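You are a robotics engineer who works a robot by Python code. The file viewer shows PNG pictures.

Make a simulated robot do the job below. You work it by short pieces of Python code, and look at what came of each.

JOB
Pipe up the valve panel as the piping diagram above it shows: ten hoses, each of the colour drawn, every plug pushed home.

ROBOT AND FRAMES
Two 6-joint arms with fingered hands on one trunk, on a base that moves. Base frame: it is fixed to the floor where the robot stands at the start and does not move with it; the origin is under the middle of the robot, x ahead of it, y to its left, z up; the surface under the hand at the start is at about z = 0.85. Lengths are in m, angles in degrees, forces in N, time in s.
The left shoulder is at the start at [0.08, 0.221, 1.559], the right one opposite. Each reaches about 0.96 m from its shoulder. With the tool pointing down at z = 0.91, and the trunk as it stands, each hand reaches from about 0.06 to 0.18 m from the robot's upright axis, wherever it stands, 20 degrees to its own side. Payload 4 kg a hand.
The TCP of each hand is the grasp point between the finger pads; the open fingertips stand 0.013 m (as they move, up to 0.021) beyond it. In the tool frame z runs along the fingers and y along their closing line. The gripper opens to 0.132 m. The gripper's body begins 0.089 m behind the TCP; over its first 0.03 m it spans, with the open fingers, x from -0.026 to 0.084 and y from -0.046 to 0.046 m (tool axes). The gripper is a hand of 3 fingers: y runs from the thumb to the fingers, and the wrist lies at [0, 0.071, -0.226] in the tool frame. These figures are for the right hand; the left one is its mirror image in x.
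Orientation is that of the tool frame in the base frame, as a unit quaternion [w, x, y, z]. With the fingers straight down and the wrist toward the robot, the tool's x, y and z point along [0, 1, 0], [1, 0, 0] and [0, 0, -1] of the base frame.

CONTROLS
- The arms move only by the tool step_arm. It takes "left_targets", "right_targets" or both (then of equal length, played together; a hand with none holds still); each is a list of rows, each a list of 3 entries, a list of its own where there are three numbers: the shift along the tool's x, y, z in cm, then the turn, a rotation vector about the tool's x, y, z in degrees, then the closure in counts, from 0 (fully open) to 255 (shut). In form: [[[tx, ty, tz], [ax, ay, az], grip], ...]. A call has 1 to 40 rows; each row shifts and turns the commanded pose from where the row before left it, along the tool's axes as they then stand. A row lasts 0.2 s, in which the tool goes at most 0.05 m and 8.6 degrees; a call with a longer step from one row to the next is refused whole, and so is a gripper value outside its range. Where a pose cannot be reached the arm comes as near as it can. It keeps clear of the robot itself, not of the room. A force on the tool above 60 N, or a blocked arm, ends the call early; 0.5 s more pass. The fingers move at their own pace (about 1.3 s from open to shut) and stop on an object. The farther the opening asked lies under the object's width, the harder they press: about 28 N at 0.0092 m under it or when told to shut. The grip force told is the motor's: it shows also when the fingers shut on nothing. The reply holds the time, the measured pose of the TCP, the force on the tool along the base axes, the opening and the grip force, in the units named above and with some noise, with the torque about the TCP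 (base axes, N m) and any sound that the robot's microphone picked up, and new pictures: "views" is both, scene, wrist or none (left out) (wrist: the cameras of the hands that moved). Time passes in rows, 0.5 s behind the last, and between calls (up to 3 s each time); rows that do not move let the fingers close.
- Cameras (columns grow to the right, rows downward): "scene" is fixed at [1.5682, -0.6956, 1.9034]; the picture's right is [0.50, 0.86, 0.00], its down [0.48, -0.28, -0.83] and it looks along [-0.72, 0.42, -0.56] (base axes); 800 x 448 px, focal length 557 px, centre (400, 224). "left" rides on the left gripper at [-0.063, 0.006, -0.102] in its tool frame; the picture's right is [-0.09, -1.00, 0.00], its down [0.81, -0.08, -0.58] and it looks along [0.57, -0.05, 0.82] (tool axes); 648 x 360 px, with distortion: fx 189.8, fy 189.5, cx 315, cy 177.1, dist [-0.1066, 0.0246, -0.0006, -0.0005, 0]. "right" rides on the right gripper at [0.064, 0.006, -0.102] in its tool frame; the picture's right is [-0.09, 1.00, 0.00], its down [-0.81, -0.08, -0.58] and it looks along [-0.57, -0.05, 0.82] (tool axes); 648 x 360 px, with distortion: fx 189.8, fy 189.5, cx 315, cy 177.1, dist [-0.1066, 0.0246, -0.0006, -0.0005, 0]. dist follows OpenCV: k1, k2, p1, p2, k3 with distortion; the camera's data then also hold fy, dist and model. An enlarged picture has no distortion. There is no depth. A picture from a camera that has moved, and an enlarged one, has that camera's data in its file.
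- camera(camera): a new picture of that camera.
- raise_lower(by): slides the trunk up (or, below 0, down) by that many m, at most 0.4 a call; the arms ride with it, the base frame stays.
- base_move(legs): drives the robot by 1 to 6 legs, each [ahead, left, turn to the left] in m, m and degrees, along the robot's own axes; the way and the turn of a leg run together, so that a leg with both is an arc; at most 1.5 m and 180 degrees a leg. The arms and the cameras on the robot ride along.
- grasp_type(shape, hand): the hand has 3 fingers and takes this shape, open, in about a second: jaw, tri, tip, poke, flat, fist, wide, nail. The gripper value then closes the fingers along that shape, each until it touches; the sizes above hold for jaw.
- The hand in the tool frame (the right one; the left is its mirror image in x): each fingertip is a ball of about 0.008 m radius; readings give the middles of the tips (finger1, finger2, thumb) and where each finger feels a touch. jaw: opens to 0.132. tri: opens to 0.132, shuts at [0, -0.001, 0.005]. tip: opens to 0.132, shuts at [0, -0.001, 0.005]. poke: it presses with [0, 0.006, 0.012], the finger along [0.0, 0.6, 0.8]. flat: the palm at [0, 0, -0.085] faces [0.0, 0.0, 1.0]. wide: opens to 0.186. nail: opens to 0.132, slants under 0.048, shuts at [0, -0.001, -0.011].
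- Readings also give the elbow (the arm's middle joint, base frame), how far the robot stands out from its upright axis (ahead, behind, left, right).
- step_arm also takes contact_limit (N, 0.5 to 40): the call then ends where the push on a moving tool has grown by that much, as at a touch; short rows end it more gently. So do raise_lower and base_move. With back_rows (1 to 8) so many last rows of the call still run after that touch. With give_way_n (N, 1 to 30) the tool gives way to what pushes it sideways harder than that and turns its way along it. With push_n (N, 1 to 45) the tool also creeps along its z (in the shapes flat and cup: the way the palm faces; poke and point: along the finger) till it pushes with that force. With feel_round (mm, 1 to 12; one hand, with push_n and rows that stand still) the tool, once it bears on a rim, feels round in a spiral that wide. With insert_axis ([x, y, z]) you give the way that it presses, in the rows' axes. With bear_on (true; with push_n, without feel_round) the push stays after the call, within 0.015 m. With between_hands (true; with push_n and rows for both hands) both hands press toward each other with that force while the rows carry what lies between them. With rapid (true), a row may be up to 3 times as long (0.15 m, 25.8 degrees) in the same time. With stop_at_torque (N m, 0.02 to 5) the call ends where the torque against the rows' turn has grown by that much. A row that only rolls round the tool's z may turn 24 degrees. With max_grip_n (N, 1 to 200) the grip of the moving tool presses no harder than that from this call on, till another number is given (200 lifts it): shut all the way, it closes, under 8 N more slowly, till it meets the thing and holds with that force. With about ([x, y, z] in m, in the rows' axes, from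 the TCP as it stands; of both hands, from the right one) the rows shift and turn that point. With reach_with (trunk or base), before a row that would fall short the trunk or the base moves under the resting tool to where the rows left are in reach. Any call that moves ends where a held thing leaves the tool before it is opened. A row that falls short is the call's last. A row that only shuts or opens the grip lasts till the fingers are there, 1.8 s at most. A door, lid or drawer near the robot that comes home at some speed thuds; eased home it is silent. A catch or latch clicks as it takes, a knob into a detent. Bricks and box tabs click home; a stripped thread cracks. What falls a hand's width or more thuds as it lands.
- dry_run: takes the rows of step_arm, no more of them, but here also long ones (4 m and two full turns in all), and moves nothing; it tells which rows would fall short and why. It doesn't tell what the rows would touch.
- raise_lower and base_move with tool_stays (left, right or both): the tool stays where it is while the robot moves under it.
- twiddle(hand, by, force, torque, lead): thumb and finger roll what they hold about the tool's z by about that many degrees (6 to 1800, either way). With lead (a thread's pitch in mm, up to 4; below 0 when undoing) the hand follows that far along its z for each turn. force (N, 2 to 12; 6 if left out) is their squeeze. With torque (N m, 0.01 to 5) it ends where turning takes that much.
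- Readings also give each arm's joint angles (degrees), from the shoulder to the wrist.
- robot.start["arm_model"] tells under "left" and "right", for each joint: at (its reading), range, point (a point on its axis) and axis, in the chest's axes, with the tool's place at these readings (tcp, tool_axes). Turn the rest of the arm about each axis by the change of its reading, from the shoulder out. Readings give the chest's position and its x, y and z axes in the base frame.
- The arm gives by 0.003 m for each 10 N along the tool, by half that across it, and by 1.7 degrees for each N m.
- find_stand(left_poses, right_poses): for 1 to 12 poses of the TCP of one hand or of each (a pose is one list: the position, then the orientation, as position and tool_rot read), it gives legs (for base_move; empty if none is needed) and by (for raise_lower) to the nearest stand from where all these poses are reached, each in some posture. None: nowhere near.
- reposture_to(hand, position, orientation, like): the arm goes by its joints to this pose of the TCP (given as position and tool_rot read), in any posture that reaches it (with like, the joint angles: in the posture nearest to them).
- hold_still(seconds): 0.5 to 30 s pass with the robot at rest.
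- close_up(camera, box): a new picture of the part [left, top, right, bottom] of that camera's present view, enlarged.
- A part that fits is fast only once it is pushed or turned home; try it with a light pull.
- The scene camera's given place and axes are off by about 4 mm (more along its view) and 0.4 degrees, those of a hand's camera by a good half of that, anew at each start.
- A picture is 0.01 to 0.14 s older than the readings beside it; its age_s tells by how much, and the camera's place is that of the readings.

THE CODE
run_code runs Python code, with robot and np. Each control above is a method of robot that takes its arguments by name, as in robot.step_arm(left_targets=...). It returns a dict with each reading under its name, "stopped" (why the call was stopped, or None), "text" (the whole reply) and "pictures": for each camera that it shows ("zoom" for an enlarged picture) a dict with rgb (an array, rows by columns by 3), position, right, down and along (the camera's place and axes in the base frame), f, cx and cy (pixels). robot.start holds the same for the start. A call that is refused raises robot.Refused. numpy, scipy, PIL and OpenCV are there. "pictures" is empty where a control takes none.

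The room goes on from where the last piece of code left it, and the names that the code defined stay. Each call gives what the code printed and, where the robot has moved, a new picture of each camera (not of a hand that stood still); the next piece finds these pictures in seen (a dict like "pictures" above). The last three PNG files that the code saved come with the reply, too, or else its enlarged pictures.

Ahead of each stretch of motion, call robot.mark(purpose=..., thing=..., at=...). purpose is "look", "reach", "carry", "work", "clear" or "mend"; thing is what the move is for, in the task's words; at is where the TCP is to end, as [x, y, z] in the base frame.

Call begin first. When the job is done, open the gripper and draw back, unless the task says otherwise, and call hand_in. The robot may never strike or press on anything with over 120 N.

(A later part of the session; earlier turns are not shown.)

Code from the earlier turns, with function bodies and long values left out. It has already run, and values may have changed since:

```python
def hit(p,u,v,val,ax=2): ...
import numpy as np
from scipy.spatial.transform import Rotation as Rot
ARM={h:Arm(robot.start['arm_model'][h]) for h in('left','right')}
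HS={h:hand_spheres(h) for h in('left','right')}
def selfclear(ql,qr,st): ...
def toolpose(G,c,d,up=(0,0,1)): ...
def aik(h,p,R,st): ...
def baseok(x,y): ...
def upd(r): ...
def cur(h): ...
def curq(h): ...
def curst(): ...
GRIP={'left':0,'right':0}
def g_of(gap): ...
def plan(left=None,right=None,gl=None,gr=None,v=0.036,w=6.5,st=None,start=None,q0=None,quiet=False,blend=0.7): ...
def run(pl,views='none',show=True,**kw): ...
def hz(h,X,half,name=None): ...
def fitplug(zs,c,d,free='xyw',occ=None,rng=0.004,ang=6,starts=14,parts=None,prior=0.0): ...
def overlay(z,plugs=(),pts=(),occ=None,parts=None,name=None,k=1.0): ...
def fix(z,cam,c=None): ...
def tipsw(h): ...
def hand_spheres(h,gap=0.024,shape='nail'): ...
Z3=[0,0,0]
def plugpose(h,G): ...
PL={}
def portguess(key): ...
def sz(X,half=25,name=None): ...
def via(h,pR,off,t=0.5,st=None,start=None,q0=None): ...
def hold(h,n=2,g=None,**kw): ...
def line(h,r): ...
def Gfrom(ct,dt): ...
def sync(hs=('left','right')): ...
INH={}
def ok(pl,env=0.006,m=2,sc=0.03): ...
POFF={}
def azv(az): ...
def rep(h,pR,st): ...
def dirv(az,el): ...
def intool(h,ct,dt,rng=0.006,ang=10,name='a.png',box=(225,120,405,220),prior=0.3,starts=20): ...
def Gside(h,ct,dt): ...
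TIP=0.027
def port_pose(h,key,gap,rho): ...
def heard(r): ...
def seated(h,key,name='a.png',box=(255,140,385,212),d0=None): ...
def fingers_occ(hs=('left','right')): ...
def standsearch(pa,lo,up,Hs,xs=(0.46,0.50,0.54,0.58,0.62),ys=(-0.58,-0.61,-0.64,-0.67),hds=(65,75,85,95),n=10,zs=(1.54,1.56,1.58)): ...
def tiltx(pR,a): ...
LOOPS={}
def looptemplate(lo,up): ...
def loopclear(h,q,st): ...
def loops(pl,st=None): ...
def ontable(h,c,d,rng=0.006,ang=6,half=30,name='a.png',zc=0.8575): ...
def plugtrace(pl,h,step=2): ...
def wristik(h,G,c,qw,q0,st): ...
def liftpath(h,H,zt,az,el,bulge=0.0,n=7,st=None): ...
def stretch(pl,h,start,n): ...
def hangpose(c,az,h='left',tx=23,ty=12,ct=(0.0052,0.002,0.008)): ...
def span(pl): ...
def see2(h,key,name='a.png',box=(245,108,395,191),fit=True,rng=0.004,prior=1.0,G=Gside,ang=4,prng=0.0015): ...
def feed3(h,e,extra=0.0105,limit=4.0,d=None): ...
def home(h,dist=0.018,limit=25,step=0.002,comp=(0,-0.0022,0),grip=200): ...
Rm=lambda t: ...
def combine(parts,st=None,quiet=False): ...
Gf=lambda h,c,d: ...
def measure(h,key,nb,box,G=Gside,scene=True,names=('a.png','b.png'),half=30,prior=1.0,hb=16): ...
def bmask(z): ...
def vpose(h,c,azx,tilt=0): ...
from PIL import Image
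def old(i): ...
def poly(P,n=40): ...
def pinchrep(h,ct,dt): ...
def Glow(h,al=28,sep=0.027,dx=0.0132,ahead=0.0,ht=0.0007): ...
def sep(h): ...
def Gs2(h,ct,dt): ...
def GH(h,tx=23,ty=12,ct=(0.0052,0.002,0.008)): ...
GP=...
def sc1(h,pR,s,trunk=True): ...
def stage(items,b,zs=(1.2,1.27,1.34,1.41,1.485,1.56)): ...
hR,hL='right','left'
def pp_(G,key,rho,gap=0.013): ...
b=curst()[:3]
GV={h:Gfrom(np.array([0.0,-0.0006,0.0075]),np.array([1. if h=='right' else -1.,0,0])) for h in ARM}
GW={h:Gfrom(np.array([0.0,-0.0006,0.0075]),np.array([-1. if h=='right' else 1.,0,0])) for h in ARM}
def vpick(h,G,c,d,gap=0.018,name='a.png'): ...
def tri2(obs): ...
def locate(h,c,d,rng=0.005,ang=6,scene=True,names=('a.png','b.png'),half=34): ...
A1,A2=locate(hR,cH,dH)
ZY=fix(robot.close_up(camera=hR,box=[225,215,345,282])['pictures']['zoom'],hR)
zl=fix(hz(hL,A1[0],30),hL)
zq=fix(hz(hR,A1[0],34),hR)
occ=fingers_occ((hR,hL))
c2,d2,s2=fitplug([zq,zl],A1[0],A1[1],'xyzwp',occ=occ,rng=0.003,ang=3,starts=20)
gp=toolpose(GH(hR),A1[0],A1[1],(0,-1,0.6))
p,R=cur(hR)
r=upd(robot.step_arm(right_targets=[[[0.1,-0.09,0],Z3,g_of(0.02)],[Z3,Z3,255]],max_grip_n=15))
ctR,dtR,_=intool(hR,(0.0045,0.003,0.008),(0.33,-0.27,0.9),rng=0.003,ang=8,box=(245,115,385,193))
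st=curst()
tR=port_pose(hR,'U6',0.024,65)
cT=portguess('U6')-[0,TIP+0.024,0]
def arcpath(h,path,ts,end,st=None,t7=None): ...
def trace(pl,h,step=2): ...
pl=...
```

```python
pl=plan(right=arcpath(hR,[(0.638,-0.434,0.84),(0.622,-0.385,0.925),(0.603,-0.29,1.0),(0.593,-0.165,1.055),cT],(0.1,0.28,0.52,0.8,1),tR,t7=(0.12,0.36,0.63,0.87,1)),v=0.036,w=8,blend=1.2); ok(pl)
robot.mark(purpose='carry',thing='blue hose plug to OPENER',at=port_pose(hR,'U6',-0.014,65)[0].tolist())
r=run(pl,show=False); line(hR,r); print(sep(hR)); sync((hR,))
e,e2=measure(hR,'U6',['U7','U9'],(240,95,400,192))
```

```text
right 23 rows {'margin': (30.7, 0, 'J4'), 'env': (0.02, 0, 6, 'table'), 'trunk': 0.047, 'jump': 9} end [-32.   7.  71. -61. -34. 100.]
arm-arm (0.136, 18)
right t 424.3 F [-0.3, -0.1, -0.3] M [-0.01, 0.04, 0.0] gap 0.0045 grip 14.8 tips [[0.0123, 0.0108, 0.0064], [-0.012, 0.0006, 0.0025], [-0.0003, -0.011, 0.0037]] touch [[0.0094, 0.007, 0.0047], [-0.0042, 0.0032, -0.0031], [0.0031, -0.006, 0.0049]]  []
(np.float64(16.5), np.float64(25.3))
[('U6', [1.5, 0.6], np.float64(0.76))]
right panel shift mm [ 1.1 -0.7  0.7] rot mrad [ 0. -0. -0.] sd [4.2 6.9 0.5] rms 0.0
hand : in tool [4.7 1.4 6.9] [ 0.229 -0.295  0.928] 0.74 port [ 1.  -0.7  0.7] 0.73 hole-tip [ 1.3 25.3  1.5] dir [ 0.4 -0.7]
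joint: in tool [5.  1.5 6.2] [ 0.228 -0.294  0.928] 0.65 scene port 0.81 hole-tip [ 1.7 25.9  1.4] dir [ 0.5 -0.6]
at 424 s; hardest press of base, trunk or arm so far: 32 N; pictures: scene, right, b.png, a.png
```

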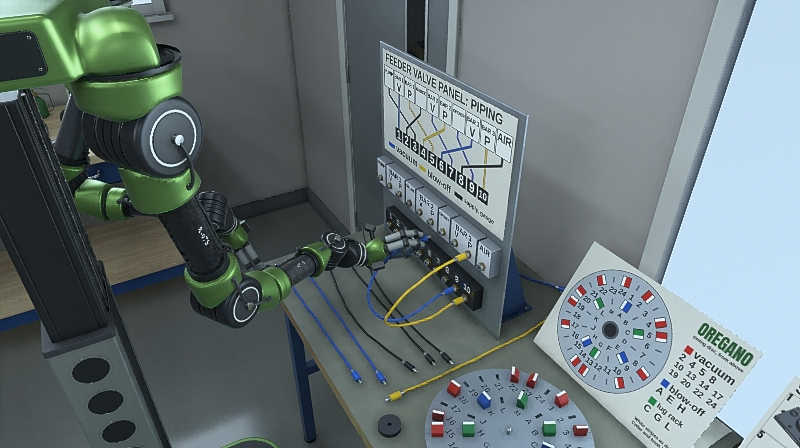

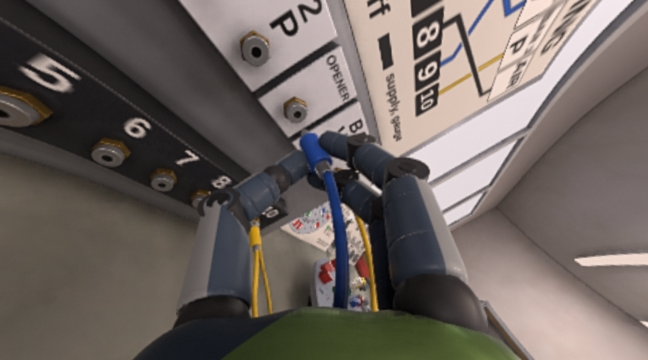

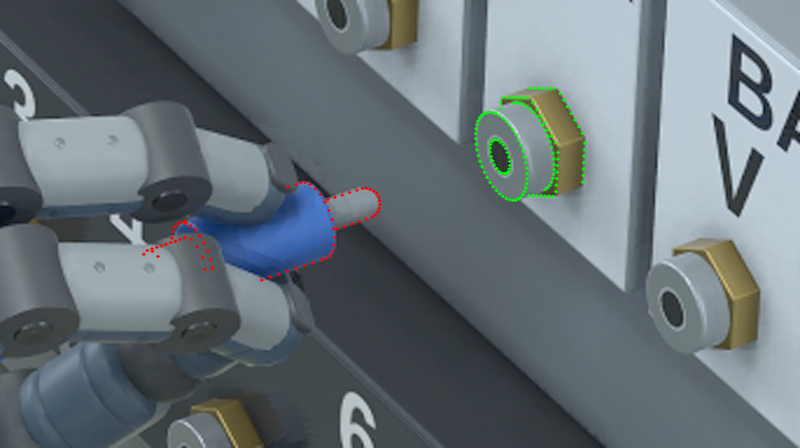

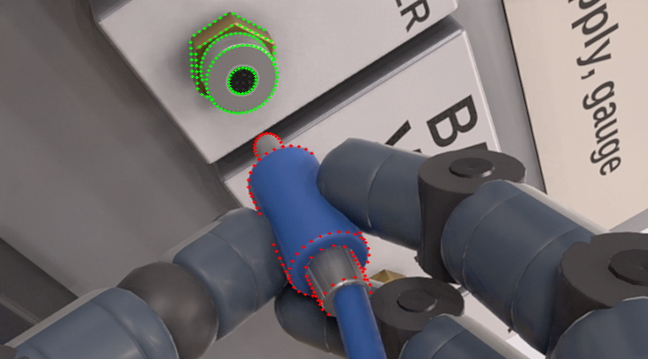

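```python
robot.mark(purpose='work',thing='blue hose plug into OPENER',at=port_pose(hR,'U6',-0.014,65)[0].tolist())
r,dep=feed3(hR,(e+e2)/2)
g_,d,c=seated(hR,'U6',box=(245,108,395,191)); zz=sz(portguess('U6')+[0,-0.015,0],12,'b.png')
```

```text
right t 427.3 F [0.6, 1.1, -0.7] M [0.0, 0.02, -0.02] gap 0.0045 grip 14.8 tips [[0.0112, 0.0104, 0.0058], [-0.0114, -0.0017, 0.0018], [-0.0004, -0.0124, 0.0035]] touch [[0.0092, 0.0063, 0.0053], [-0.0054, 0.0022, -0.0025], [0.0032, -0.0058, 0.0036]] stopped in row 12 (right hand): the force on the tool changed by as mu []
moved [ 0.7 32.8 -0.9] stem in about 7.2 rows 12
port [ 1.   0.  -0.6] 0.79 | gap mm 6.2 tilt deg x,z [-0.7  3.8] mouth [-0.1  0.1] score 0.73 in tool [4.  1.  8.4]
at 427 s; hardest press of base, trunk or arm so far: 32 N; pictures: scene, right, a.png, b.png
```

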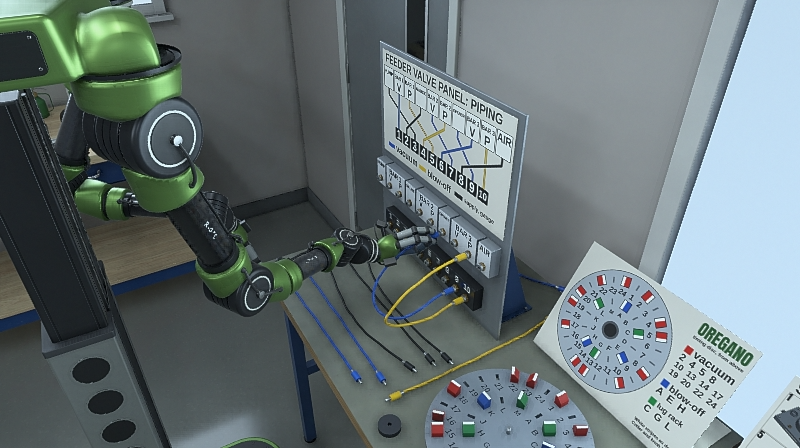

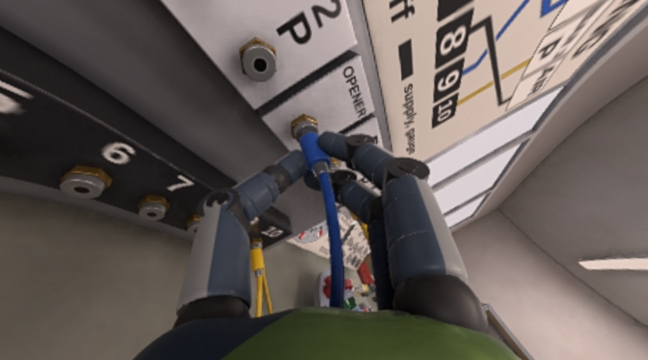

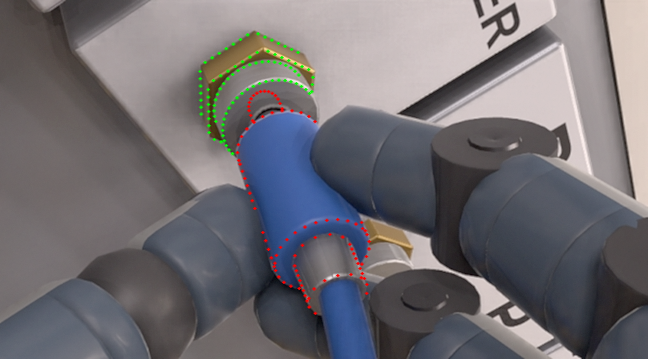

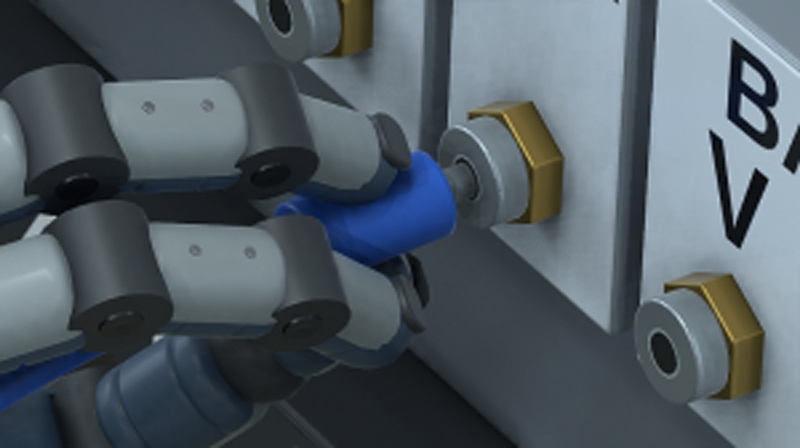

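```python
r=home(hR,comp=(0,-0.0011,0))
g_,d,c=seated(hR,'U6',box=(245,108,395,191)); zz=sz(portguess('U6')+[0,-0.015,0],12,'b.png')
```

```text
right t 429.7 F [2.0, -15.2, 1.8] M [0.11, 0.01, 0.04] gap 0.0052 grip 27.8 tips [[0.0126, 0.0111, 0.0052], [-0.0116, -0.0041, -0.0003], [-0.0006, -0.0086, 0.0026]] touch [[0.0089, 0.0081, 0.005], None, [0.0006, -0.0049, 0.0018]]  ['heard: snap']
moved [-1.9  9.   1.3] ['heard: snap']
port [-0.4  0.   0.8] 0.84 | gap mm 0.2 tilt deg x,z [2.1 1.2] mouth [-0.1  0.2] score 0.76 in tool [4.  2.9 5.8]
at 430 s; hardest press of base, trunk or arm so far: 32 N; pictures: scene, right, a.png, b.png
```

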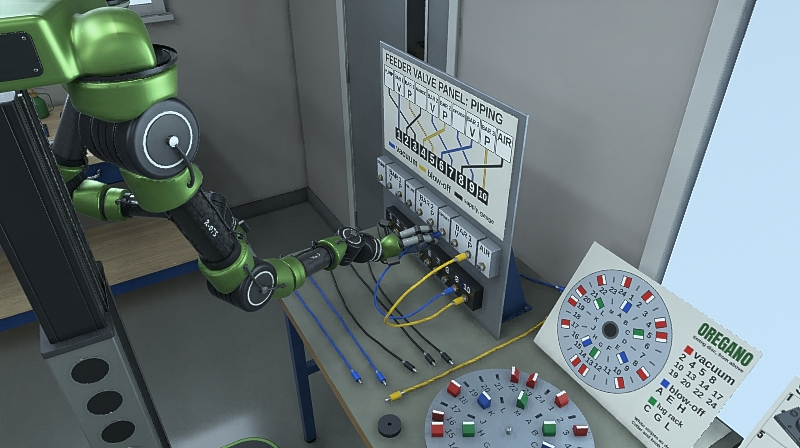

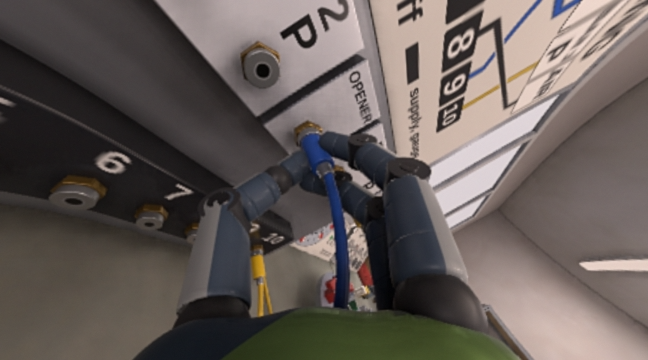

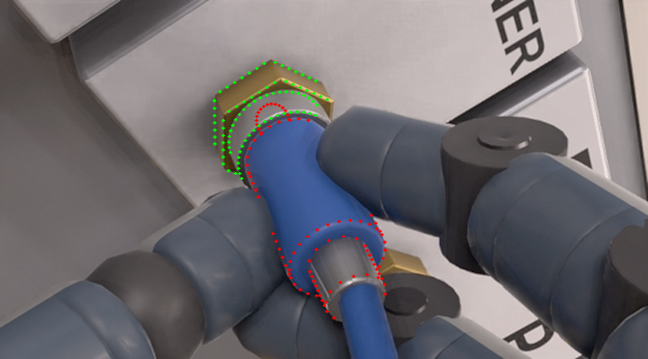

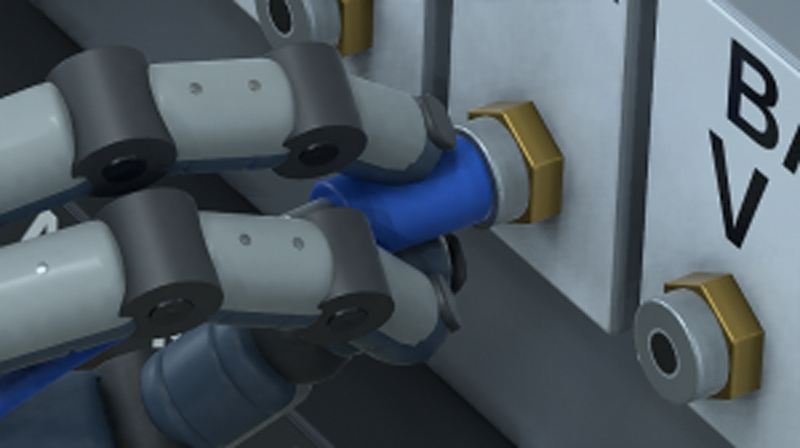

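```python
G33=Glow(hR,32,0.0305,0.0105,ht=0.002); PL['k3a']=(np.array([0.314,-0.0912,0.8575]),azv(163))
HS[hR]=hand_spheres(hR,0.02,'jaw'); HS[hL]=hand_spheres(hL,0.02,'jaw')
T={'k3':[(hR,[toolpose(G33,*PL['k3a'])]),(hR,[toolpose(G33,(0.11,-0.14,0.845),dirv(178,-15))]),(hR,[toolpose(GH(hR),(0.115,-0.14,0.83),dirv(182,-28))])],
 'hang':[(hR,[toolpose(GP[hR],(0.40,-0.13,1.33),dirv(az,el)) for az in(110,140) for el in(0,20)]),(hL,[hangpose((0.45,-0.17,0.88),az,hL) for az in(60,75,90)])],
 'L7':[(hR,[pp_(GP[hR],'L7',r_) for r_ in(65,80)])],'U9':[(hL,[pp_(GP[hL],'U9',r_) for r_ in(-90,-60,-30,0)])]}
res=[]; ZS=(1.3,1.36,1.42,1.48,1.53,1.575)
for x in np.arange(0.46,0.67,0.04):
  for y in(-0.66,-0.63,-0.60,-0.57):
    if not baseok(x,y): continue
    for hd in(92,100,108,116,124):
        tab={k:[min(max(sc1(h,pR,(x,y,hd,z)) for pR in alts) for h,alts in T[k]) for z in ZS] for k in T}
        res.append((min(max(v) for v in tab.values()),max(min(tab[k][i] for k in tab) for i in range(len(ZS))),(round(float(x),2),y,hd),{k:[int(a) for a in v] for k,v in tab.items()}))
for key in(lambda t:t[0],lambda t:t[1]):
    for t in sorted(res,key=key,reverse=True)[:6]: print(round(t[0]),round(t[1]),t[2],t[3])
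    print()
```

```text
15 -1 (0.66, -0.57, 116) {'k3': [20, -99, -99, -99, -99, -99], 'hang': [0, -2, 0, 4, 9, 14], 'L7': [20, 21, 20, 19, 22, 24], 'U9': [25, 22, 20, 21, 23, 22]}
12 -3 (0.62, -0.57, 108) {'k3': [22, -99, -99, -99, -99, -99], 'hang': [-3, -4, -2, 2, 7, 12], 'L7': [20, 22, 21, 20, 21, 25], 'U9': [28, 25, 24, 26, 26, 21]}
12 -4 (0.66, -0.63, 124) {'k3': [21, -99, -99, -99, -99, -99], 'hang': [-3, -5, -2, 1, 6, 11], 'L7': [16, 16, 16, 19, 26, 25], 'U9': [31, 27, 26, 27, 14, 1]}
12 -4 (0.58, -0.6, 100) {'k3': [12, -99, -99, -99, -99, -99], 'hang': [-3, -5, -2, 1, 6, 11], 'L7': [19, 19, 19, 20, 26, 24], 'U9': [39, 36, 36, 37, 29, 12]}
11 -5 (0.66, -0.6, 124) {'k3': [24, 12, -99, -99, -99, -99], 'hang': [-4, -6, -3, 0, 5, 10], 'L7': [18, 18, 17, 18, 21, 27], 'U9': [26, 24, 21, 21, 22, 13]}
11 -5 (0.62, -0.63, 116) {'k3': [21, -99, -99, -99, -99, -99], 'hang': [-4, -6, -4, 0, 5, 10], 'L7': [17, 17, 17, 20, 26, 25], 'U9': [34, 31, 31, 24, 18, 7]}

7 0 (0.66, -0.6, 116) {'k3': [6, -99, -99, -99, -99, -99], 'hang': [0, -1, 1, 5, 10, 15], 'L7': [19, 19, 19, 21, 26, 24], 'U9': [31, 28, 26, 27, 28, 17]}
15 -1 (0.66, -0.57, 116) {'k3': [20, -99, -99, -99, -99, -99], 'hang': [0, -2, 0, 4, 9, 14], 'L7': [20, 21, 20, 19, 22, 24], 'U9': [25, 22, 20, 21, 23, 22]}
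10 -2 (0.62, -0.6, 108) {'k3': [10, -99, -99, -99, -99, -99], 'hang': [-1, -3, 0, 3, 8, 13], 'L7': [19, 19, 19, 20, 26, 24], 'U9': [34, 31, 30, 31, 26, 18]}
7 -2 (0.66, -0.66, 124) {'k3': [7, -99, -99, -99, -99, -99], 'hang': [-1, -3, -1, 3, 8, 13], 'L7': [16, 16, 18, 24, 33, 24], 'U9': [34, 32, 31, 16, 10, -99]}
7 -3 (0.62, -0.66, 116) {'k3': [6, -99, -99, -99, -99, -99], 'hang': [-2, -4, -2, 2, 7, 12], 'L7': [17, 17, 19, 24, 33, 23], 'U9': [37, 36, 31, 20, 4, -99]}
12 -3 (0.62, -0.57, 108) {'k3': [22, -99, -99, -99, -99, -99], 'hang': [-3, -4, -2, 2, 7, 12], 'L7': [20, 22, 21, 20, 21, 25], 'U9': [28, 25, 24, 26, 26, 21]}
at 430 s; hardest press of base, trunk or arm so far: 32 N; pictures: none, as the robot has not moved
```

```python
HS[hL]=hand_spheres(hL,0.018,'jaw')
for s in((*b,1.57),(*b,1.485),(0.6,-0.68,88,1.53),(0.6,-0.68,100,1.53),(0.66,-0.66,95,1.5)):
    print(np.round(s,2))
    for k in('k3a','k2a','k1a','b2a','b1a'):
        print('  ',k,'W',rep(hL,toolpose(GW[hL],*PL[k]),s),'| V',rep(hL,toolpose(GV[hL],*PL[k]),s))
    print('   edge V',rep(hL,toolpose(GV[hL],(0.52,-0.45,0.83),dirv(260,-15)),s),'| tripod',rep(hL,toolpose(GH(hL),(0.52,-0.45,0.80),dirv(262,-45),(0,-1,1)),s))
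```

```text
[ 0.53 -0.72 88.37  1.57]
   k3a W none | V [4, 18, 55, 21, -37, 148] m23/J5 env 0.014 table tr 0.19
   k2a W none | V [4, 7, 70, 3, -37, 176] m-4/J5 env 0.014 table tr 0.13
   k1a W [5, 24, 46, -2, -110, -2] m5/J4 env 0.014 table tr 0.23 | V [6, -2, 81, 3, -39, 175] m-3/J5 env 0.014 table tr 0.08
   b2a W [6, 10, 67, -2, -117, -3] m-1/J4 env 0.014 table tr 0.14 | V [7, -13, 91, 5, -39, 173] m0/J5 env 0.014 table tr 0.02
   b1a W [12, -1, 79, -6, -118, -9] m-3/J4 env 0.014 table tr 0.09 | V [17, -22, 98, 13, -38, 160] m12/J5 env 0.014 table tr -0.01
   edge V [-66, -10, 82, -31, -101, -25] m13/J4 env 0.055 table tr 0.06 | tripod [-40, 6, 59, -12, -101, -55] m13/J4 env 0.013 table tr 0.07
[ 0.53 -0.72 88.37  1.48]
   k3a W none | V [4, 14, 76, 16, -52, 155] m16/J5 env 0.014 table tr 0.17
   k2a W [4, 30, 51, -1, -121, -2] m-6/J4 env 0.014 table tr 0.26 | V [4, 4, 88, 2, -52, 177] m-4/J5 env 0.014 table tr 0.11
   k1a W [5, 19, 69, -2, -128, -3] m-12/J4 env 0.014 table tr 0.19 | V [6, -4, 98, 3, -53, 176] m-4/J5 env 0.014 table tr 0.06
   b2a W [6, 7, 85, -3, -132, -4] m-16/J4 env 0.014 table tr 0.12 | V [7, -15, 108, 4, -53, 174] m-2/J5 env 0.014 table tr 0.02
   b1a W [12, -3, 96, -7, -133, -10] m-17/J4 env 0.014 table tr 0.07 | V [17, -25, 115, 10, -51, 164] m8/J5 env 0.014 table tr -0.01
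   edge V [-66, -14, 100, -34, -113, -33] m1/J4 env 0.055 table tr 0.06 | tripod [-41, 0, 81, -13, -118, -59] m-2/J4 env 0.013 table tr 0.06
[ 0.6  -0.68 88.    1.53]
   k3a W none | V [14, 11, 73, 24, -49, 141] m30/J5 env 0.014 table tr 0.16
   k2a W [12, 26, 49, -7, -115, -10] m0/J4 env 0.014 table tr 0.25 | V [15, 1, 84, 12, -47, 162] m10/J5 env 0.014 table tr 0.10
   k1a W [14, 15, 66, -8, -121, -13] m-5/J4 env 0.014 table tr 0.18 | V [19, -7, 93, 14, -48, 158] m13/J5 env 0.014 table tr 0.05
   b2a W [17, 4, 81, -10, -124, -16] m-8/J4 env 0.014 table tr 0.11 | V [24, -17, 102, 18, -48, 152] m20/J5 env 0.014 table tr -0.01
   b1a W [25, -5, 90, -15, -123, -24] m-8/J4 env 0.014 table tr 0.07 | V [38, -24, 106, 27, -51, 136] m36/J5 env 0.014 table tr -0.05
   edge V [-68, -24, 100, -31, -106, -25] m9/J4 env 0.055 table tr 0.08 | tripod [-35, -9, 83, -16, -109, -62] m6/J4 env 0.013 table tr 0.05
[  0.6   -0.68 100.     1.53]
   k3a W none | V [-1, 19, 61, 23, -45, 143] m29/J5 env 0.014 table tr 0.19
   k2a W [-2, 42, 22, -5, -104, -7] m11/J4 env 0.014 table tr 0.30 | V [0, 8, 76, 9, -45, 166] m6/J5 env 0.014 table tr 0.13
   k1a W [-1, 24, 53, -6, -117, -9] m-1/J4 env 0.014 table tr 0.22 | V [3, -1, 86, 10, -47, 164] m8/J5 env 0.014 table tr 0.08
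   b2a W [1, 11, 73, -8, -123, -12] m-7/J4 env 0.014 table tr 0.14 | V [6, -11, 97, 13, -47, 159] m12/J5 env 0.014 table tr 0.03
   b1a W [9, 2, 84, -12, -124, -19] m-8/J4 env 0.014 table tr 0.10 | V [17, -19, 103, 21, -49, 147] m25/J5 env 0.014 table tr -0.00
   edge V [-70, -19, 97, -35, -102, -34] m13/J4 env 0.055 table tr 0.07 | tripod [-44, -2, 75, -18, -108, -65] m7/J4 env 0.013 table tr 0.05
[ 0.66 -0.66 95.    1.5 ]
   k3a W [5, 42, 28, -17, -106, -26] m9/J4 env -0.023 U1 tr 0.31 | V [13, 13, 74, 26, -56, 137] m35/J5 env 0.014 table tr 0.17
   k2a W [10, 28, 51, -11, -118, -17] m-3/J4 env 0.014 table tr 0.25 | V [15, 4, 86, 16, -53, 155] m17/J5 env 0.014 table tr 0.12
   k1a W [13, 18, 68, -13, -124, -20] m-8/J4 env 0.014 table tr 0.20 | V [19, -4, 95, 18, -55, 151] m21/J5 env 0.014 table tr 0.07
   b2a W [16, 6, 83, -16, -127, -25] m-11/J4 env 0.014 table tr 0.13 | V [26, -14, 104, 22, -56, 144] m28/J5 env 0.014 table tr 0.01
   b1a W [25, -1, 91, -21, -126, -34] m-10/J4 env 0.014 table tr 0.09 | V [39, -19, 108, 29, -61, 130] m39/J2 env 0.014 table tr -0.02
   edge V [-67, -31, 110, -35, -103, -33] m11/J4 env 0.055 table tr 0.08 | tripod [-32, -14, 92, -22, -110, -73] m4/J4 env 0.014 table tr 0.05
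at 430 s; hardest press of base, trunk or arm so far: 32 N; pictures: none, as the robot has not moved
```

```python
LOOPS['L8']=looptemplate('L8','U6')
for h in ARM: HS[h]=hand_spheres(h,0.008,'jaw')
def repl(h,pR,s):
    q=aik(h,*pR,s); return rep(h,pR,s)+(' loop %.3f %s'%loopclear(h,q[0],s)[:2] if q else '')
for s in((*b,1.57),(*b,1.485),(*b,1.43)):
    print(np.round(s,2))
    for rho in(40,60,80,100): print('  L7',rho,'L',repl(hL,pp_(GP[hL],'L7',rho),s),'| R',repl(hR,pp_(GP[hR],'L7',rho),s))
    for rho in(0,-25,-50,-75): print('  U9',rho,'R',repl(hR,pp_(GP[hR],'U9',rho),s),'| L',repl(hL,pp_(GP[hL],'U9',rho),s))
```

```text
[ 0.53 -0.72 88.37  1.57]
  L7 40 L none | R none
  L7 60 L none | R none
  L7 80 L none | R none
  L7 100 L none | R none
  U9 0 R [0, 2, 84, 68, -27, 25] m62/J2 env 0.019 U9 tr 0.09 loop -0.003 L9 | L none
  U9 -25 R [3, 2, 83, 93, -32, 24] m64/J2 env 0.019 U9 tr 0.10 loop 0.016 L9 | L none
  U9 -50 R [6, 3, 79, 115, -38, 26] m48/J3 env 0.018 U9 tr 0.10 loop 0.030 L9 | L none
  U9 -75 R [8, 4, 74, 135, -43, 31] m28/J3 env 0.018 U9 tr 0.11 loop 0.034 L9 | L none
[ 0.53 -0.72 88.37  1.48]
  L7 40 L [-34, 20, 48, -161, -28, -65] m2/J3 env 0.018 L7 tr 0.14 loop -0.034 L8 | R [-25, 12, 59, -59, -15, 120] m52/J5 env 0.018 L7 tr 0.12 loop 0.009 L8
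  L7 60 L [-33, 20, 45, -165, -39, -44] m0/J3 env 0.017 L7 tr 0.15 loop -0.027 L8 | R [-27, 14, 53, -73, -24, 118] m50/J2 env 0.018 L7 tr 0.13 loop 0.015 L8
  L7 80 L [-32, 22, 38, -163, -53, -26] m1/J3 env 0.018 L7 tr 0.16 loop -0.011 L8 | R [-28, 18, 44, -86, -33, 114] m42/J2 env 0.006 table tr 0.15 loop 0.016 L8
  L7 100 L [-32, 29, 21, -158, -69, -8] m6/J3 env 0.018 L7 tr 0.19 loop 0.007 L8 | R [-28, 22, 33, -98, -42, 110] m30/J2 env -0.002 table tr 0.17 loop 0.003 L8
  U9 0 R [0, 1, 99, 47, -35, 48] m47/J2 env 0.019 U9 tr 0.09 loop -0.003 L9 | L [-49, 36, 48, -70, -27, 171] m0/J5 env 0.018 U9 tr 0.17 loop 0.033 L9
  U9 -25 R [3, 1, 98, 71, -34, 50] m48/J2 env 0.019 U9 tr 0.09 loop 0.016 L9 | L [-50, 42, 36, -67, -36, 149] m22/J5 env 0.017 U9 tr 0.19 loop 0.031 L9
  U9 -50 R [6, 1, 95, 96, -34, 50] m51/J2 env 0.018 U9 tr 0.09 loop 0.030 L9 | L none
  U9 -75 R [8, 2, 91, 120, -34, 50] m43/J3 env 0.018 U9 tr 0.10 loop 0.034 L9 | L none
[ 0.53 -0.72 88.37  1.43]
  L7 40 L [-34, 15, 65, -149, -17, -78] m15/J3 env 0.018 L7 tr 0.12 loop -0.035 L8 | R [-25, 8, 74, -35, -22, 95] m71/J2 env 0.018 L7 tr 0.10 loop 0.009 L8
  L7 60 L [-33, 14, 63, -159, -27, -51] m5/J3 env 0.017 L7 tr 0.12 loop -0.027 L8 | R [-27, 10, 69, -52, -29, 94] m66/J2 env 0.019 L7 tr 0.11 loop 0.015 L8
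  L7 80 L [-32, 15, 59, -158, -39, -33] m6/J3 env 0.018 L7 tr 0.13 loop -0.011 L8 | R [-28, 12, 63, -67, -36, 91] m61/J2 env 0.006 table tr 0.12 loop 0.016 L8
  L7 100 L [-32, 17, 52, -153, -52, -17] m10/J3 env 0.019 L7 tr 0.14 loop 0.007 L8 | R [-28, 13, 57, -81, -42, 87] m55/J2 env -0.002 table tr 0.12 loop 0.003 L8
  U9 0 R [0, 2, 107, 39, -41, 58] m39/J2 env 0.019 U9 tr 0.09 loop -0.003 L9 | L [-49, 34, 60, -54, -32, 152] m19/J5 env 0.018 U9 tr 0.17 loop 0.033 L9
  U9 -25 R [3, 2, 106, 60, -38, 64] m40/J2 env 0.019 U9 tr 0.10 loop 0.016 L9 | L [-50, 39, 52, -54, -41, 133] m39/J5 env 0.017 U9 tr 0.18 loop 0.031 L9
  U9 -50 R [6, 2, 104, 82, -34, 66] m43/J2 env 0.018 U9 tr 0.10 loop 0.030 L9 | L [-51, 44, 40, -60, -50, 119] m37/J2 env 0.018 U9 tr 0.19 loop 0.028 L9
  U9 -75 R [8, 2, 100, 107, -30, 66] m46/J2 env 0.018 U9 tr 0.10 loop 0.034 L9 | L [-52, 51, 22, -69, -58, 110] m19/J2 env 0.019 U9 tr 0.20 loop 0.028 L9
at 430 s; hardest press of base, trunk or arm so far: 32 N; pictures: none, as the robot has not moved
```

```python
zs=fix(sz(PL['k1a'][0],14),'scene'); zl=fix(hz(hL,PL['k1a'][0],30),hL)
k_=fitplug([zs,zl],PL['k1a'][0],PL['k1a'][1],'xyw',occ=fingers_occ((hL,)),rng=0.01,ang=10,starts=20); print(k_); overlay(zs,[k_[:2]],name='a.png'); PL['k1a']=k_[:2]
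sync(); st=curst(); HS[hR]=hand_spheres(hR,0.04,'jaw'); HS[hL]=hand_spheres(hL,0.022,'jaw')
gp=toolpose(GW[hL],*PL['k1a']); preL=tiltx((gp[0]+[0,0,0.028],gp[1]),-6); print(rep(hL,gp,st),rep(hL,preL,st))
for x,az in((0.40,248),(0.43,255),(0.46,260)):
    print(x,rep(hL,toolpose(GW[hL],(x,-0.458,0.828),dirv(az,-28)),st),'|',[rep(hL,toolpose(GH(hL),(x,-0.455,0.815),dirv(az,-el)),st) for el in(30,45)])
```

```text
(array([ 0.2736, -0.1905,  0.8575]), array([-0.9814,  0.192 ,  0.    ]), np.float64(0.18308621322589677))
[4, 30, 36, -9, -105, -13] m10/J4 env 0.014 table tr 0.25 [5, 20, 58, -9, -111, -15] m4/J4 env 0.041 table tr 0.20
0.4 [12, -33, 93, 51, -72, 26] m32/J1 env 0.055 table tr -0.01 | ['[-26, 5, 56, -25, -100, -90] m15/J4 env 0.002 table tr 0.09', '[-26, -7, 76, -26, -94, -86] m21/J4 env 0.017 table tr 0.05']
0.43 [-11, -35, 94, 58, -51, 42] m31/J1 env 0.059 table tr 0.06 | ['[-27, 8, 53, -20, -102, -83] m13/J4 env 0.006 table tr 0.10', '[-29, -5, 74, -21, -97, -77] m17/J4 env 0.022 table tr 0.05']
0.46 [-34, -34, 93, 57, -31, 62] m32/J1 env 0.061 table tr 0.09 | ['[-29, 10, 50, -15, -103, -77] m12/J4 env 0.009 table tr 0.11', '[-32, -2, 71, -17, -100, -70] m15/J4 env 0.025 table tr 0.06']
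at 430 s; hardest press of base, trunk or arm so far: 32 N; pictures: a.png
```

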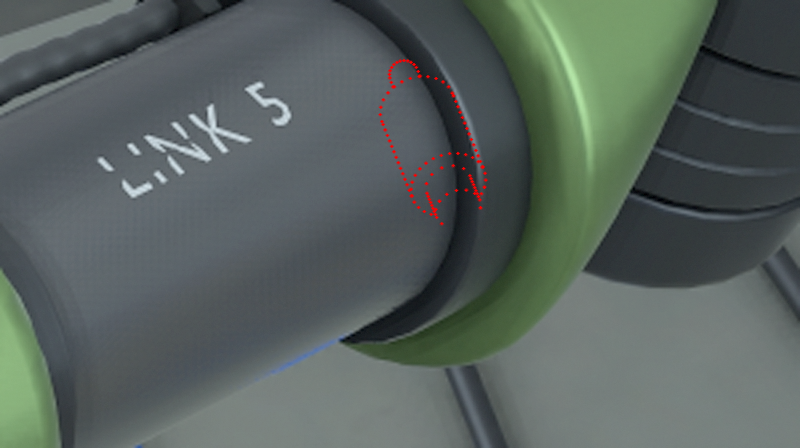

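```python
PL['k1a']=(np.array([0.288,-0.203,0.8575]),azv(178))
def release(h,gap=0.042):
    sync((h,)); p,R=cur(h)
    rows=[[(R.T@np.array([0,-0.55,0])).tolist(),Z3,g_of(0.012)],[(R.T@np.array([0,-0.3,0])).tolist(),Z3,g_of(gap)],[Z3,Z3,g_of(gap)]]
    r=upd(robot.step_arm(**{h+'_targets':rows})); GRIP[h]=g_of(gap); line(h,r); sync((h,)); HS[h]=hand_spheres(h,gap,'jaw'); return r
robot.mark(purpose='clear',thing='blue hose plug in OPENER',at=[0.68,-0.40,0.92])
r=release(hR); p,R=cur(hR); st=curst()
gp=toolpose(GW[hL],*PL['k1a']); preL=tiltx((gp[0]+[0,0,0.028],gp[1]),-6)
wr=hangpose((0.68,-0.41,0.92),86,hR); xs=R[:,0]
plR=plan(right=[(p+0.04*xs+[0,-0.02,0],R,'l'),(p+0.07*xs+[0,-0.12,0.01],R,'l'),via(hR,wr,(-0.06,-0.05,0.05),0.55,q0=aik(hR,p+0.07*xs+[0,-0.12,0.01],R,st)[0]),(*wr,'j')],v=0.042,w=8,blend=1.2)
plL=plan(left=[(*preL,'j')],gl=g_of(0.022),v=0.036,w=7.5)
pl=combine({hR:(plR,0),hL:(plL,max(0,plR['n']-plL['n']))}); loops(pl)
for h in ARM: print([np.round(p_,2).tolist() for p_,_ in pl['poses'][h][::3]])
z=sz(portguess('U6')+[0,-0.1,-0.06],50,'a.png')
```

```text
right t 430.9 F [-0.1, 0.2, 0.3] M [0.03, 0.0, -0.03] gap 0.0437 grip 0.1 tips [[0.0125, 0.0303, 0.0053], [-0.0121, 0.0309, 0.005], [-0.0001, -0.028, 0.0031]] touch None  []
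right 23 rows {'margin': (30.0, 14, 'J4'), 'env': (0.025, 0, 14, 'U6'), 'trunk': 0.049, 'jump': 9} end [-35. -31. 113. -36. -84. -43.]
arm-arm (0.063, 11)
left 15 rows {'margin': (1.8, 14, 'J4'), 'env': (0.016, 9, 14, 'table'), 'trunk': 0.036, 'jump': 5} end [   4.   17.   62.   -3. -113.   -5.]
arm-arm (0.078, 8)
23 rows, arm-arm (0.031, 10)
right loops (0.014, 'L8', 1, 40) row 0 [14, 21, 44, 56, 65, 68, 70, 71, 72, 74, 79, 84, 89, 88, 84, 83, 92, 96, 109, 129, 153, 172, 180]
left loops (0.23, 'L8', 26, 25) row 19 [319, 319, 319, 319, 319, 319, 319, 319, 311, 303, 292, 282, 273, 266, 258, 251, 240, 233, 233, 230, 233, 238, 240]
[[0.36, -0.42, 0.97], [0.36, -0.42, 0.97], [0.36, -0.42, 0.97], [0.36, -0.41, 0.95], [0.36, -0.36, 0.9], [0.35, -0.3, 0.88], [0.33, -0.25, 0.87], [0.29, -0.21, 0.89]]
[[0.59, -0.03, 1.07], [0.54, -0.11, 1.1], [0.54, -0.16, 1.1], [0.54, -0.21, 1.09], [0.55, -0.25, 1.07], [0.59, -0.29, 1.02], [0.64, -0.34, 0.97], [0.68, -0.4, 0.93]]
at 431 s; hardest press of base, trunk or arm so far: 32 N; pictures: scene, right, a.png
```

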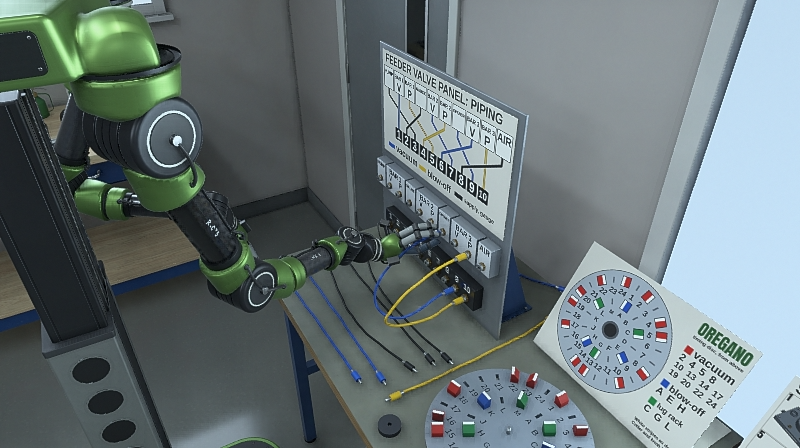

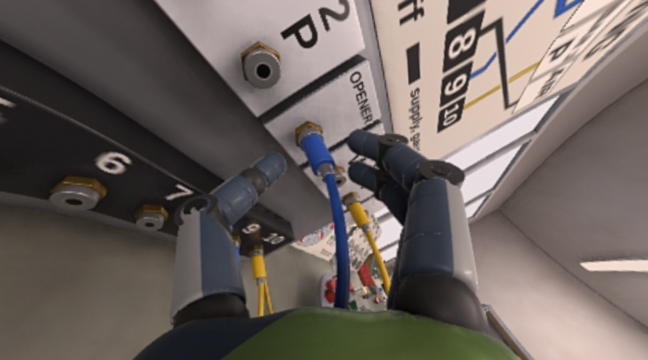

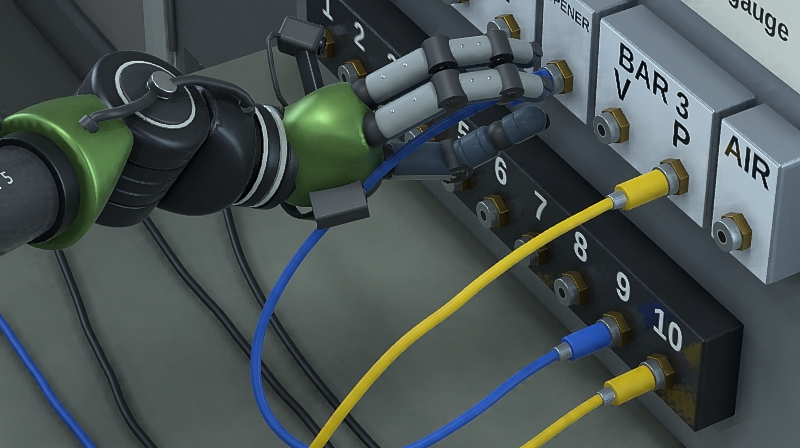

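```python
Xb=p+R@np.array([-0.033,0,-0.125]); z=sz(Xb,16,'a.png'); z2=hz(hL,Xb,50,'b.png'); print(Xb)
print([ (int(i),round(selfclear(pl['QQ'][hL][i],pl['QQ'][hR][i],st),3)) for i in range(6,16)])
```

```text
[ 0.5831 -0.1471  1.0338]
[(6, np.float64(0.089)), (7, np.float64(0.081)), (8, np.float64(0.063)), (9, np.float64(0.044)), (10, np.float64(0.031)), (11, np.float64(0.032)), (12, np.float64(0.049)), (13, np.float64(0.077)), (14, np.float64(0.098)), (15, np.float64(0.114))]
at 431 s; hardest press of base, trunk or arm so far: 32 N; pictures: a.png, b.png
```

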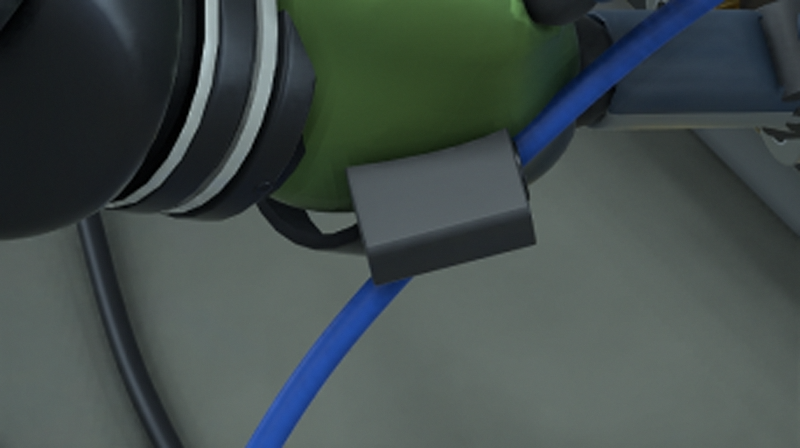

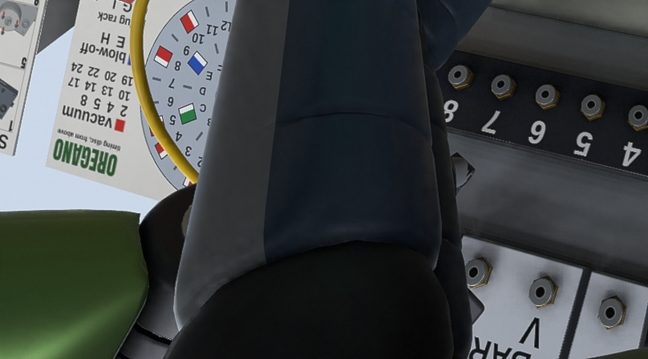

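```python
plL=plan(left=[via(hL,preL,(-0.02,0,0.035)),(*preL,'j')],gl=g_of(0.022),v=0.036,w=7.5)
for dl in(0,3,6): pl=combine({hR:(plR,0),hL:(plL,dl)})
pl=combine({hR:(plR,0),hL:(plL,0)}); ok(pl,m=1)
robot.mark(purpose='reach',thing='black hose, near plug',at=gp[0].tolist())
r=run(pl,show=False); line(hR,r); line(hL,r); sync()
c2,d2=ontable(hL,*PL['k1a'],half=30,name='a.png',rng=0.01,ang=10)
```

```text
left 15 rows {'margin': (1.8, 14, 'J4'), 'env': (0.031, 11, 14, 'table'), 'trunk': 0.033, 'jump': 6} end [   4.   17.   62.   -3. -113.   -5.]
arm-arm (0.099, 8)
23 rows, arm-arm (0.017, 5)
23 rows, arm-arm (0.02, 7)
23 rows, arm-arm (0.027, 9)
23 rows, arm-arm (0.017, 5)
Traceback (most recent call last):
  File "code250", line 3, in <module>
    pl=combine({hR:(plR,0),hL:(plL,0)}); ok(pl,m=1)
                                         ~~^^^^^^^^
  File "code65", line 6, in ok
    assert pl['sc'][0]>sc,pl['sc']
           ^^^^^^^^^^^^^^
AssertionError: (0.017, 5)
at 431 s; hardest press of base, trunk or arm so far: 32 N; pictures: none, as the robot has not moved
```

```python
for dl in(8,9,10,11):
    pl=combine({hR:(plR,0),hL:(plL,dl)})
    if pl['sc'][0]>0.045: break
ok(pl,m=1)
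robot.mark(purpose='reach',thing='black hose, near plug',at=gp[0].tolist())
r=run(pl,show=False); line(hR,r); line(hL,r); sync()
c2,d2=ontable(hL,*PL['k1a'],half=30,name='a.png',rng=0.01,ang=10)
```

```text
23 rows, arm-arm (0.035, 10)
24 rows, arm-arm (0.038, 11)
25 rows, arm-arm (0.043, 12)
26 rows, arm-arm (0.049, 12)
right t 436.7 F [-0.5, -1.3, 0.2] M [0.01, -0.01, -0.03] gap 0.0421 grip 0.1 tips [[0.0116, 0.0292, 0.0048], [-0.0116, 0.0283, 0.0052], [0.0003, -0.0289, 0.0044]] touch None  []
left t 436.7 F [-0.2, -0.4, -0.2] M [0.02, 0.0, 0.0] gap 0.0222 grip 0.1 tips [[-0.012, 0.0179, 0.0051], [0.0118, 0.018, 0.005], [0.0, -0.02, 0.0037]] touch None  []
plug [ 0.2919 -0.2048  0.8575] [-0.976  0.218  0.   ] 0.38 | free z [ 0.2901 -0.2048  0.8545] 0.45
at 437 s; hardest press of base, trunk or arm so far: 32 N; pictures: scene, right, left, a.png
```

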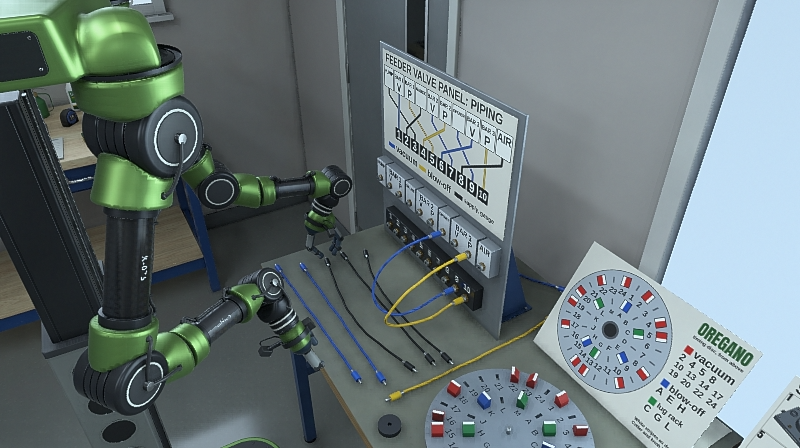

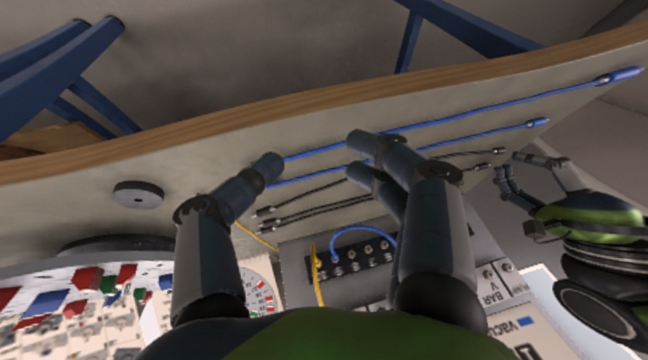

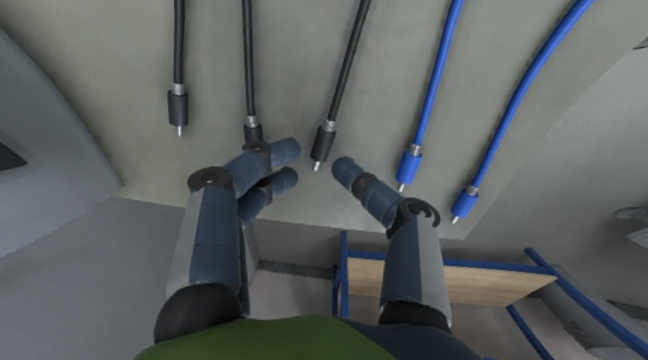

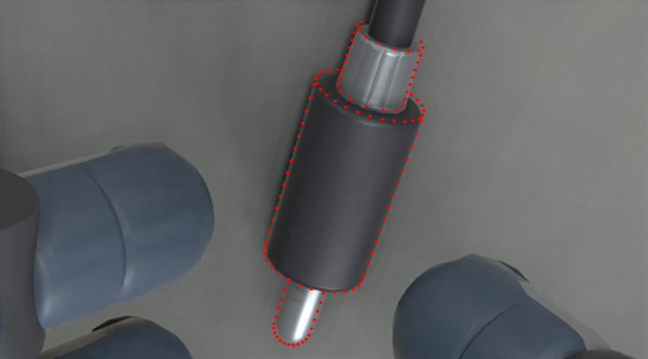

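```python
ct,dt,_=vpick(hL,GW[hL],c2+[-0.0005,0,0],d2)
```

```text
left t 439.2 F [0.3, 0.0, -0.6] M [0.01, -0.01, -0.01] gap 0.0169 grip 7.0 tips [[-0.0117, 0.0137, 0.0042], [0.0118, 0.0139, 0.0036], [-0.0003, -0.0144, 0.0022]] touch [[-0.0125, 0.007, 0.0047], [0.0105, 0.007, 0.0033], [-0.0002, -0.0069, 0.0033]] stopped in row 10 (left hand): the force on the tool changed by as muc []
[0.8601 0.8607 0.8622] tcp off [-2.1 -2.  -0.6]
left in tool [-0.1 -0.3  9.3] dir [ 1.     0.006 -0.01 ] score 0.42
at 439 s; hardest press of base, trunk or arm so far: 32 N; pictures: scene, left, a.png
```

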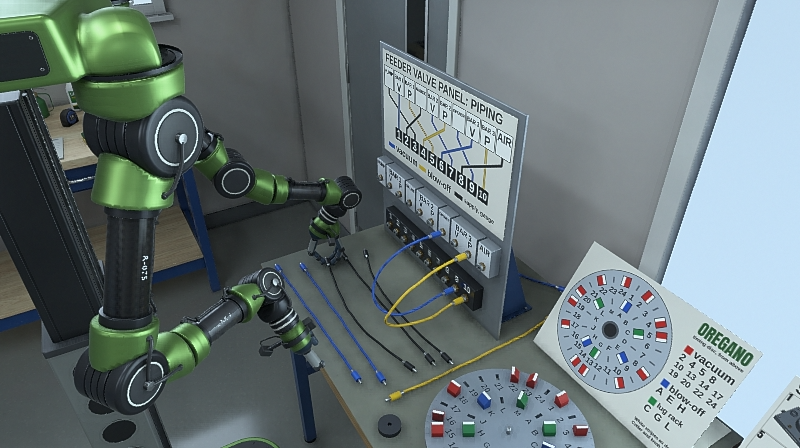

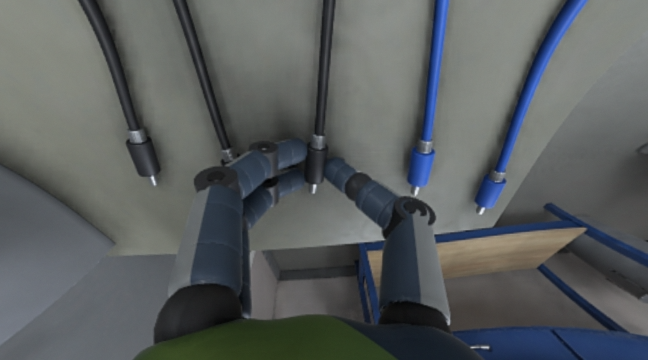

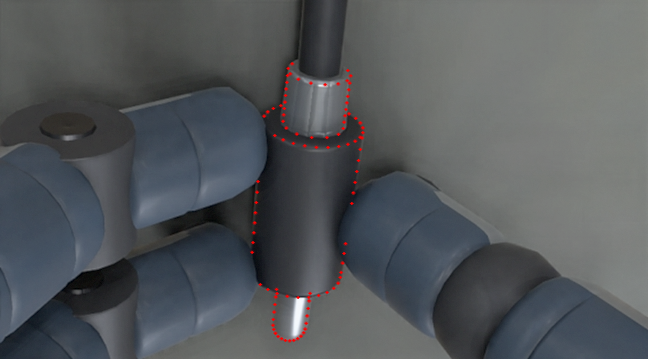

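```python
r=hold(hL,3,push_n=3); r=hold(hL,1,255,push_n=3,max_grip_n=9); line(hL,r); sync((hL,)); print(tipsw(hL)[:,2])
ct,dt,_=intool(hL,ct,dt,rng=0.002,ang=4,box=(250,120,390,198),name='a.png'); pinchrep(hL,ct,dt)
INH[hL]=Gfrom(ct,dt); HS[hL]=hand_spheres(hL,0.011,'jaw'); st=curst(); c0,d0,_=plugpose(hL,INH[hL]); print(c0,d0)
def gpose(h,c,az,el,lean=0):
    """plug at c along az, el; the hand leans about the plug's axis"""
    d=dirv(az,el); up=Rot.from_rotvec(d*np.radians(lean)).as_matrix()@np.array([0,0,1.]); return (*toolpose(INH[h],np.array(c),d,up),'l')
W=[gpose(hL,c0+[0.003,-0.012,0.022],174,-3,-6),gpose(hL,(0.303,-0.275,0.885),195,-6,-14),gpose(hL,(0.335,-0.345,0.885),218,-8,-14),gpose(hL,(0.385,-0.41,0.872),238,-14,-8),gpose(hL,(0.435,-0.458,0.83),252,-28,0)]
pl=plan(left=W,v=0.03,w=7.5,blend=1.0); loops(pl); trace(pl,hL,2)
```

```text
left t 440.5 F [0.9, 0.0, 1.8] M [0.0, 0.02, -0.01] gap 0.0136 grip 9.1 tips [[-0.0111, 0.0132, 0.0043], [0.0128, 0.0132, 0.0037], [0.0001, -0.014, 0.0031]] touch [[-0.0111, 0.0076, 0.0058], [0.011, 0.0081, 0.0064], [0.0002, -0.0073, 0.0038]]  []
[0.8605 0.8611 0.8618]
left in tool [-0.1 -0.7  9.5] dir [ 1.     0.003 -0.003] score 0.44
f1 axial -10.9 radial [-0.1 13.9 -5.3] 14.8
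f2 axial 13.0 radial [-0.1 13.8 -5.8] 15.0
th axial 0.2 radial [  0.  -13.3  -6.4] 14.8
[ 0.2889 -0.2052  0.8554] [-0.9757  0.2192  0.0041]
left 15 rows {'margin': (1.7, 2, 'J4'), 'env': (0.018, 0, 0, 'table'), 'trunk': 0.016, 'jump': 11} end [-11. -35.  94.  58. -53.  40.]
arm-arm (0.186, 14)
left loops (0.243, 'L8', 26, 28) row 0 [243, 245, 248, 249, 251, 251, 248, 248, 249, 251, 257, 267, 280, 292, 296]
0 [ 0.289 -0.207  0.86 ] d [-0.98  0.2  -0.01] hose side [-0.98  0.19 -0.01] [3, 22, 49, -8, -110, -13]
2 [ 0.295 -0.231  0.878] d [-1.    0.02 -0.06] hose side [-1.    0.02 -0.06] [6, 11, 70, 0, -113, -6]
4 [ 0.302 -0.268  0.884] d [-0.97 -0.21 -0.09] hose side [-0.97 -0.21 -0.1 ] [7, 0, 84, 9, -111, 7]
6 [ 0.319 -0.311  0.885] d [-0.89 -0.45 -0.12] hose side [-0.88 -0.45 -0.13] [6, -9, 94, 16, -106, 22]
8 [ 0.345 -0.357  0.882] d [-0.74 -0.65 -0.16] hose side [-0.74 -0.65 -0.17] [4, -17, 100, 24, -98, 38]
10 [ 0.38  -0.403  0.871] d [-0.55 -0.8  -0.24] hose side [-0.55 -0.8  -0.25] [0, -26, 103, 34, -85, 48]
12 [ 0.417 -0.44   0.845] d [-0.37 -0.84 -0.39] hose side [-0.36 -0.84 -0.4 ] [-5, -33, 99, 47, -65, 45]
14 [ 0.435 -0.458  0.83 ] d [-0.27 -0.84 -0.47] hose side [-0.27 -0.84 -0.47] [-11, -35, 94, 58, -53, 40]
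14 [ 0.435 -0.458  0.83 ] d [-0.27 -0.84 -0.47] hose side [-0.27 -0.84 -0.47] [-11, -35, 94, 58, -53, 40]
at 441 s; hardest press of base, trunk or arm so far: 32 N; pictures: scene, a.png
```

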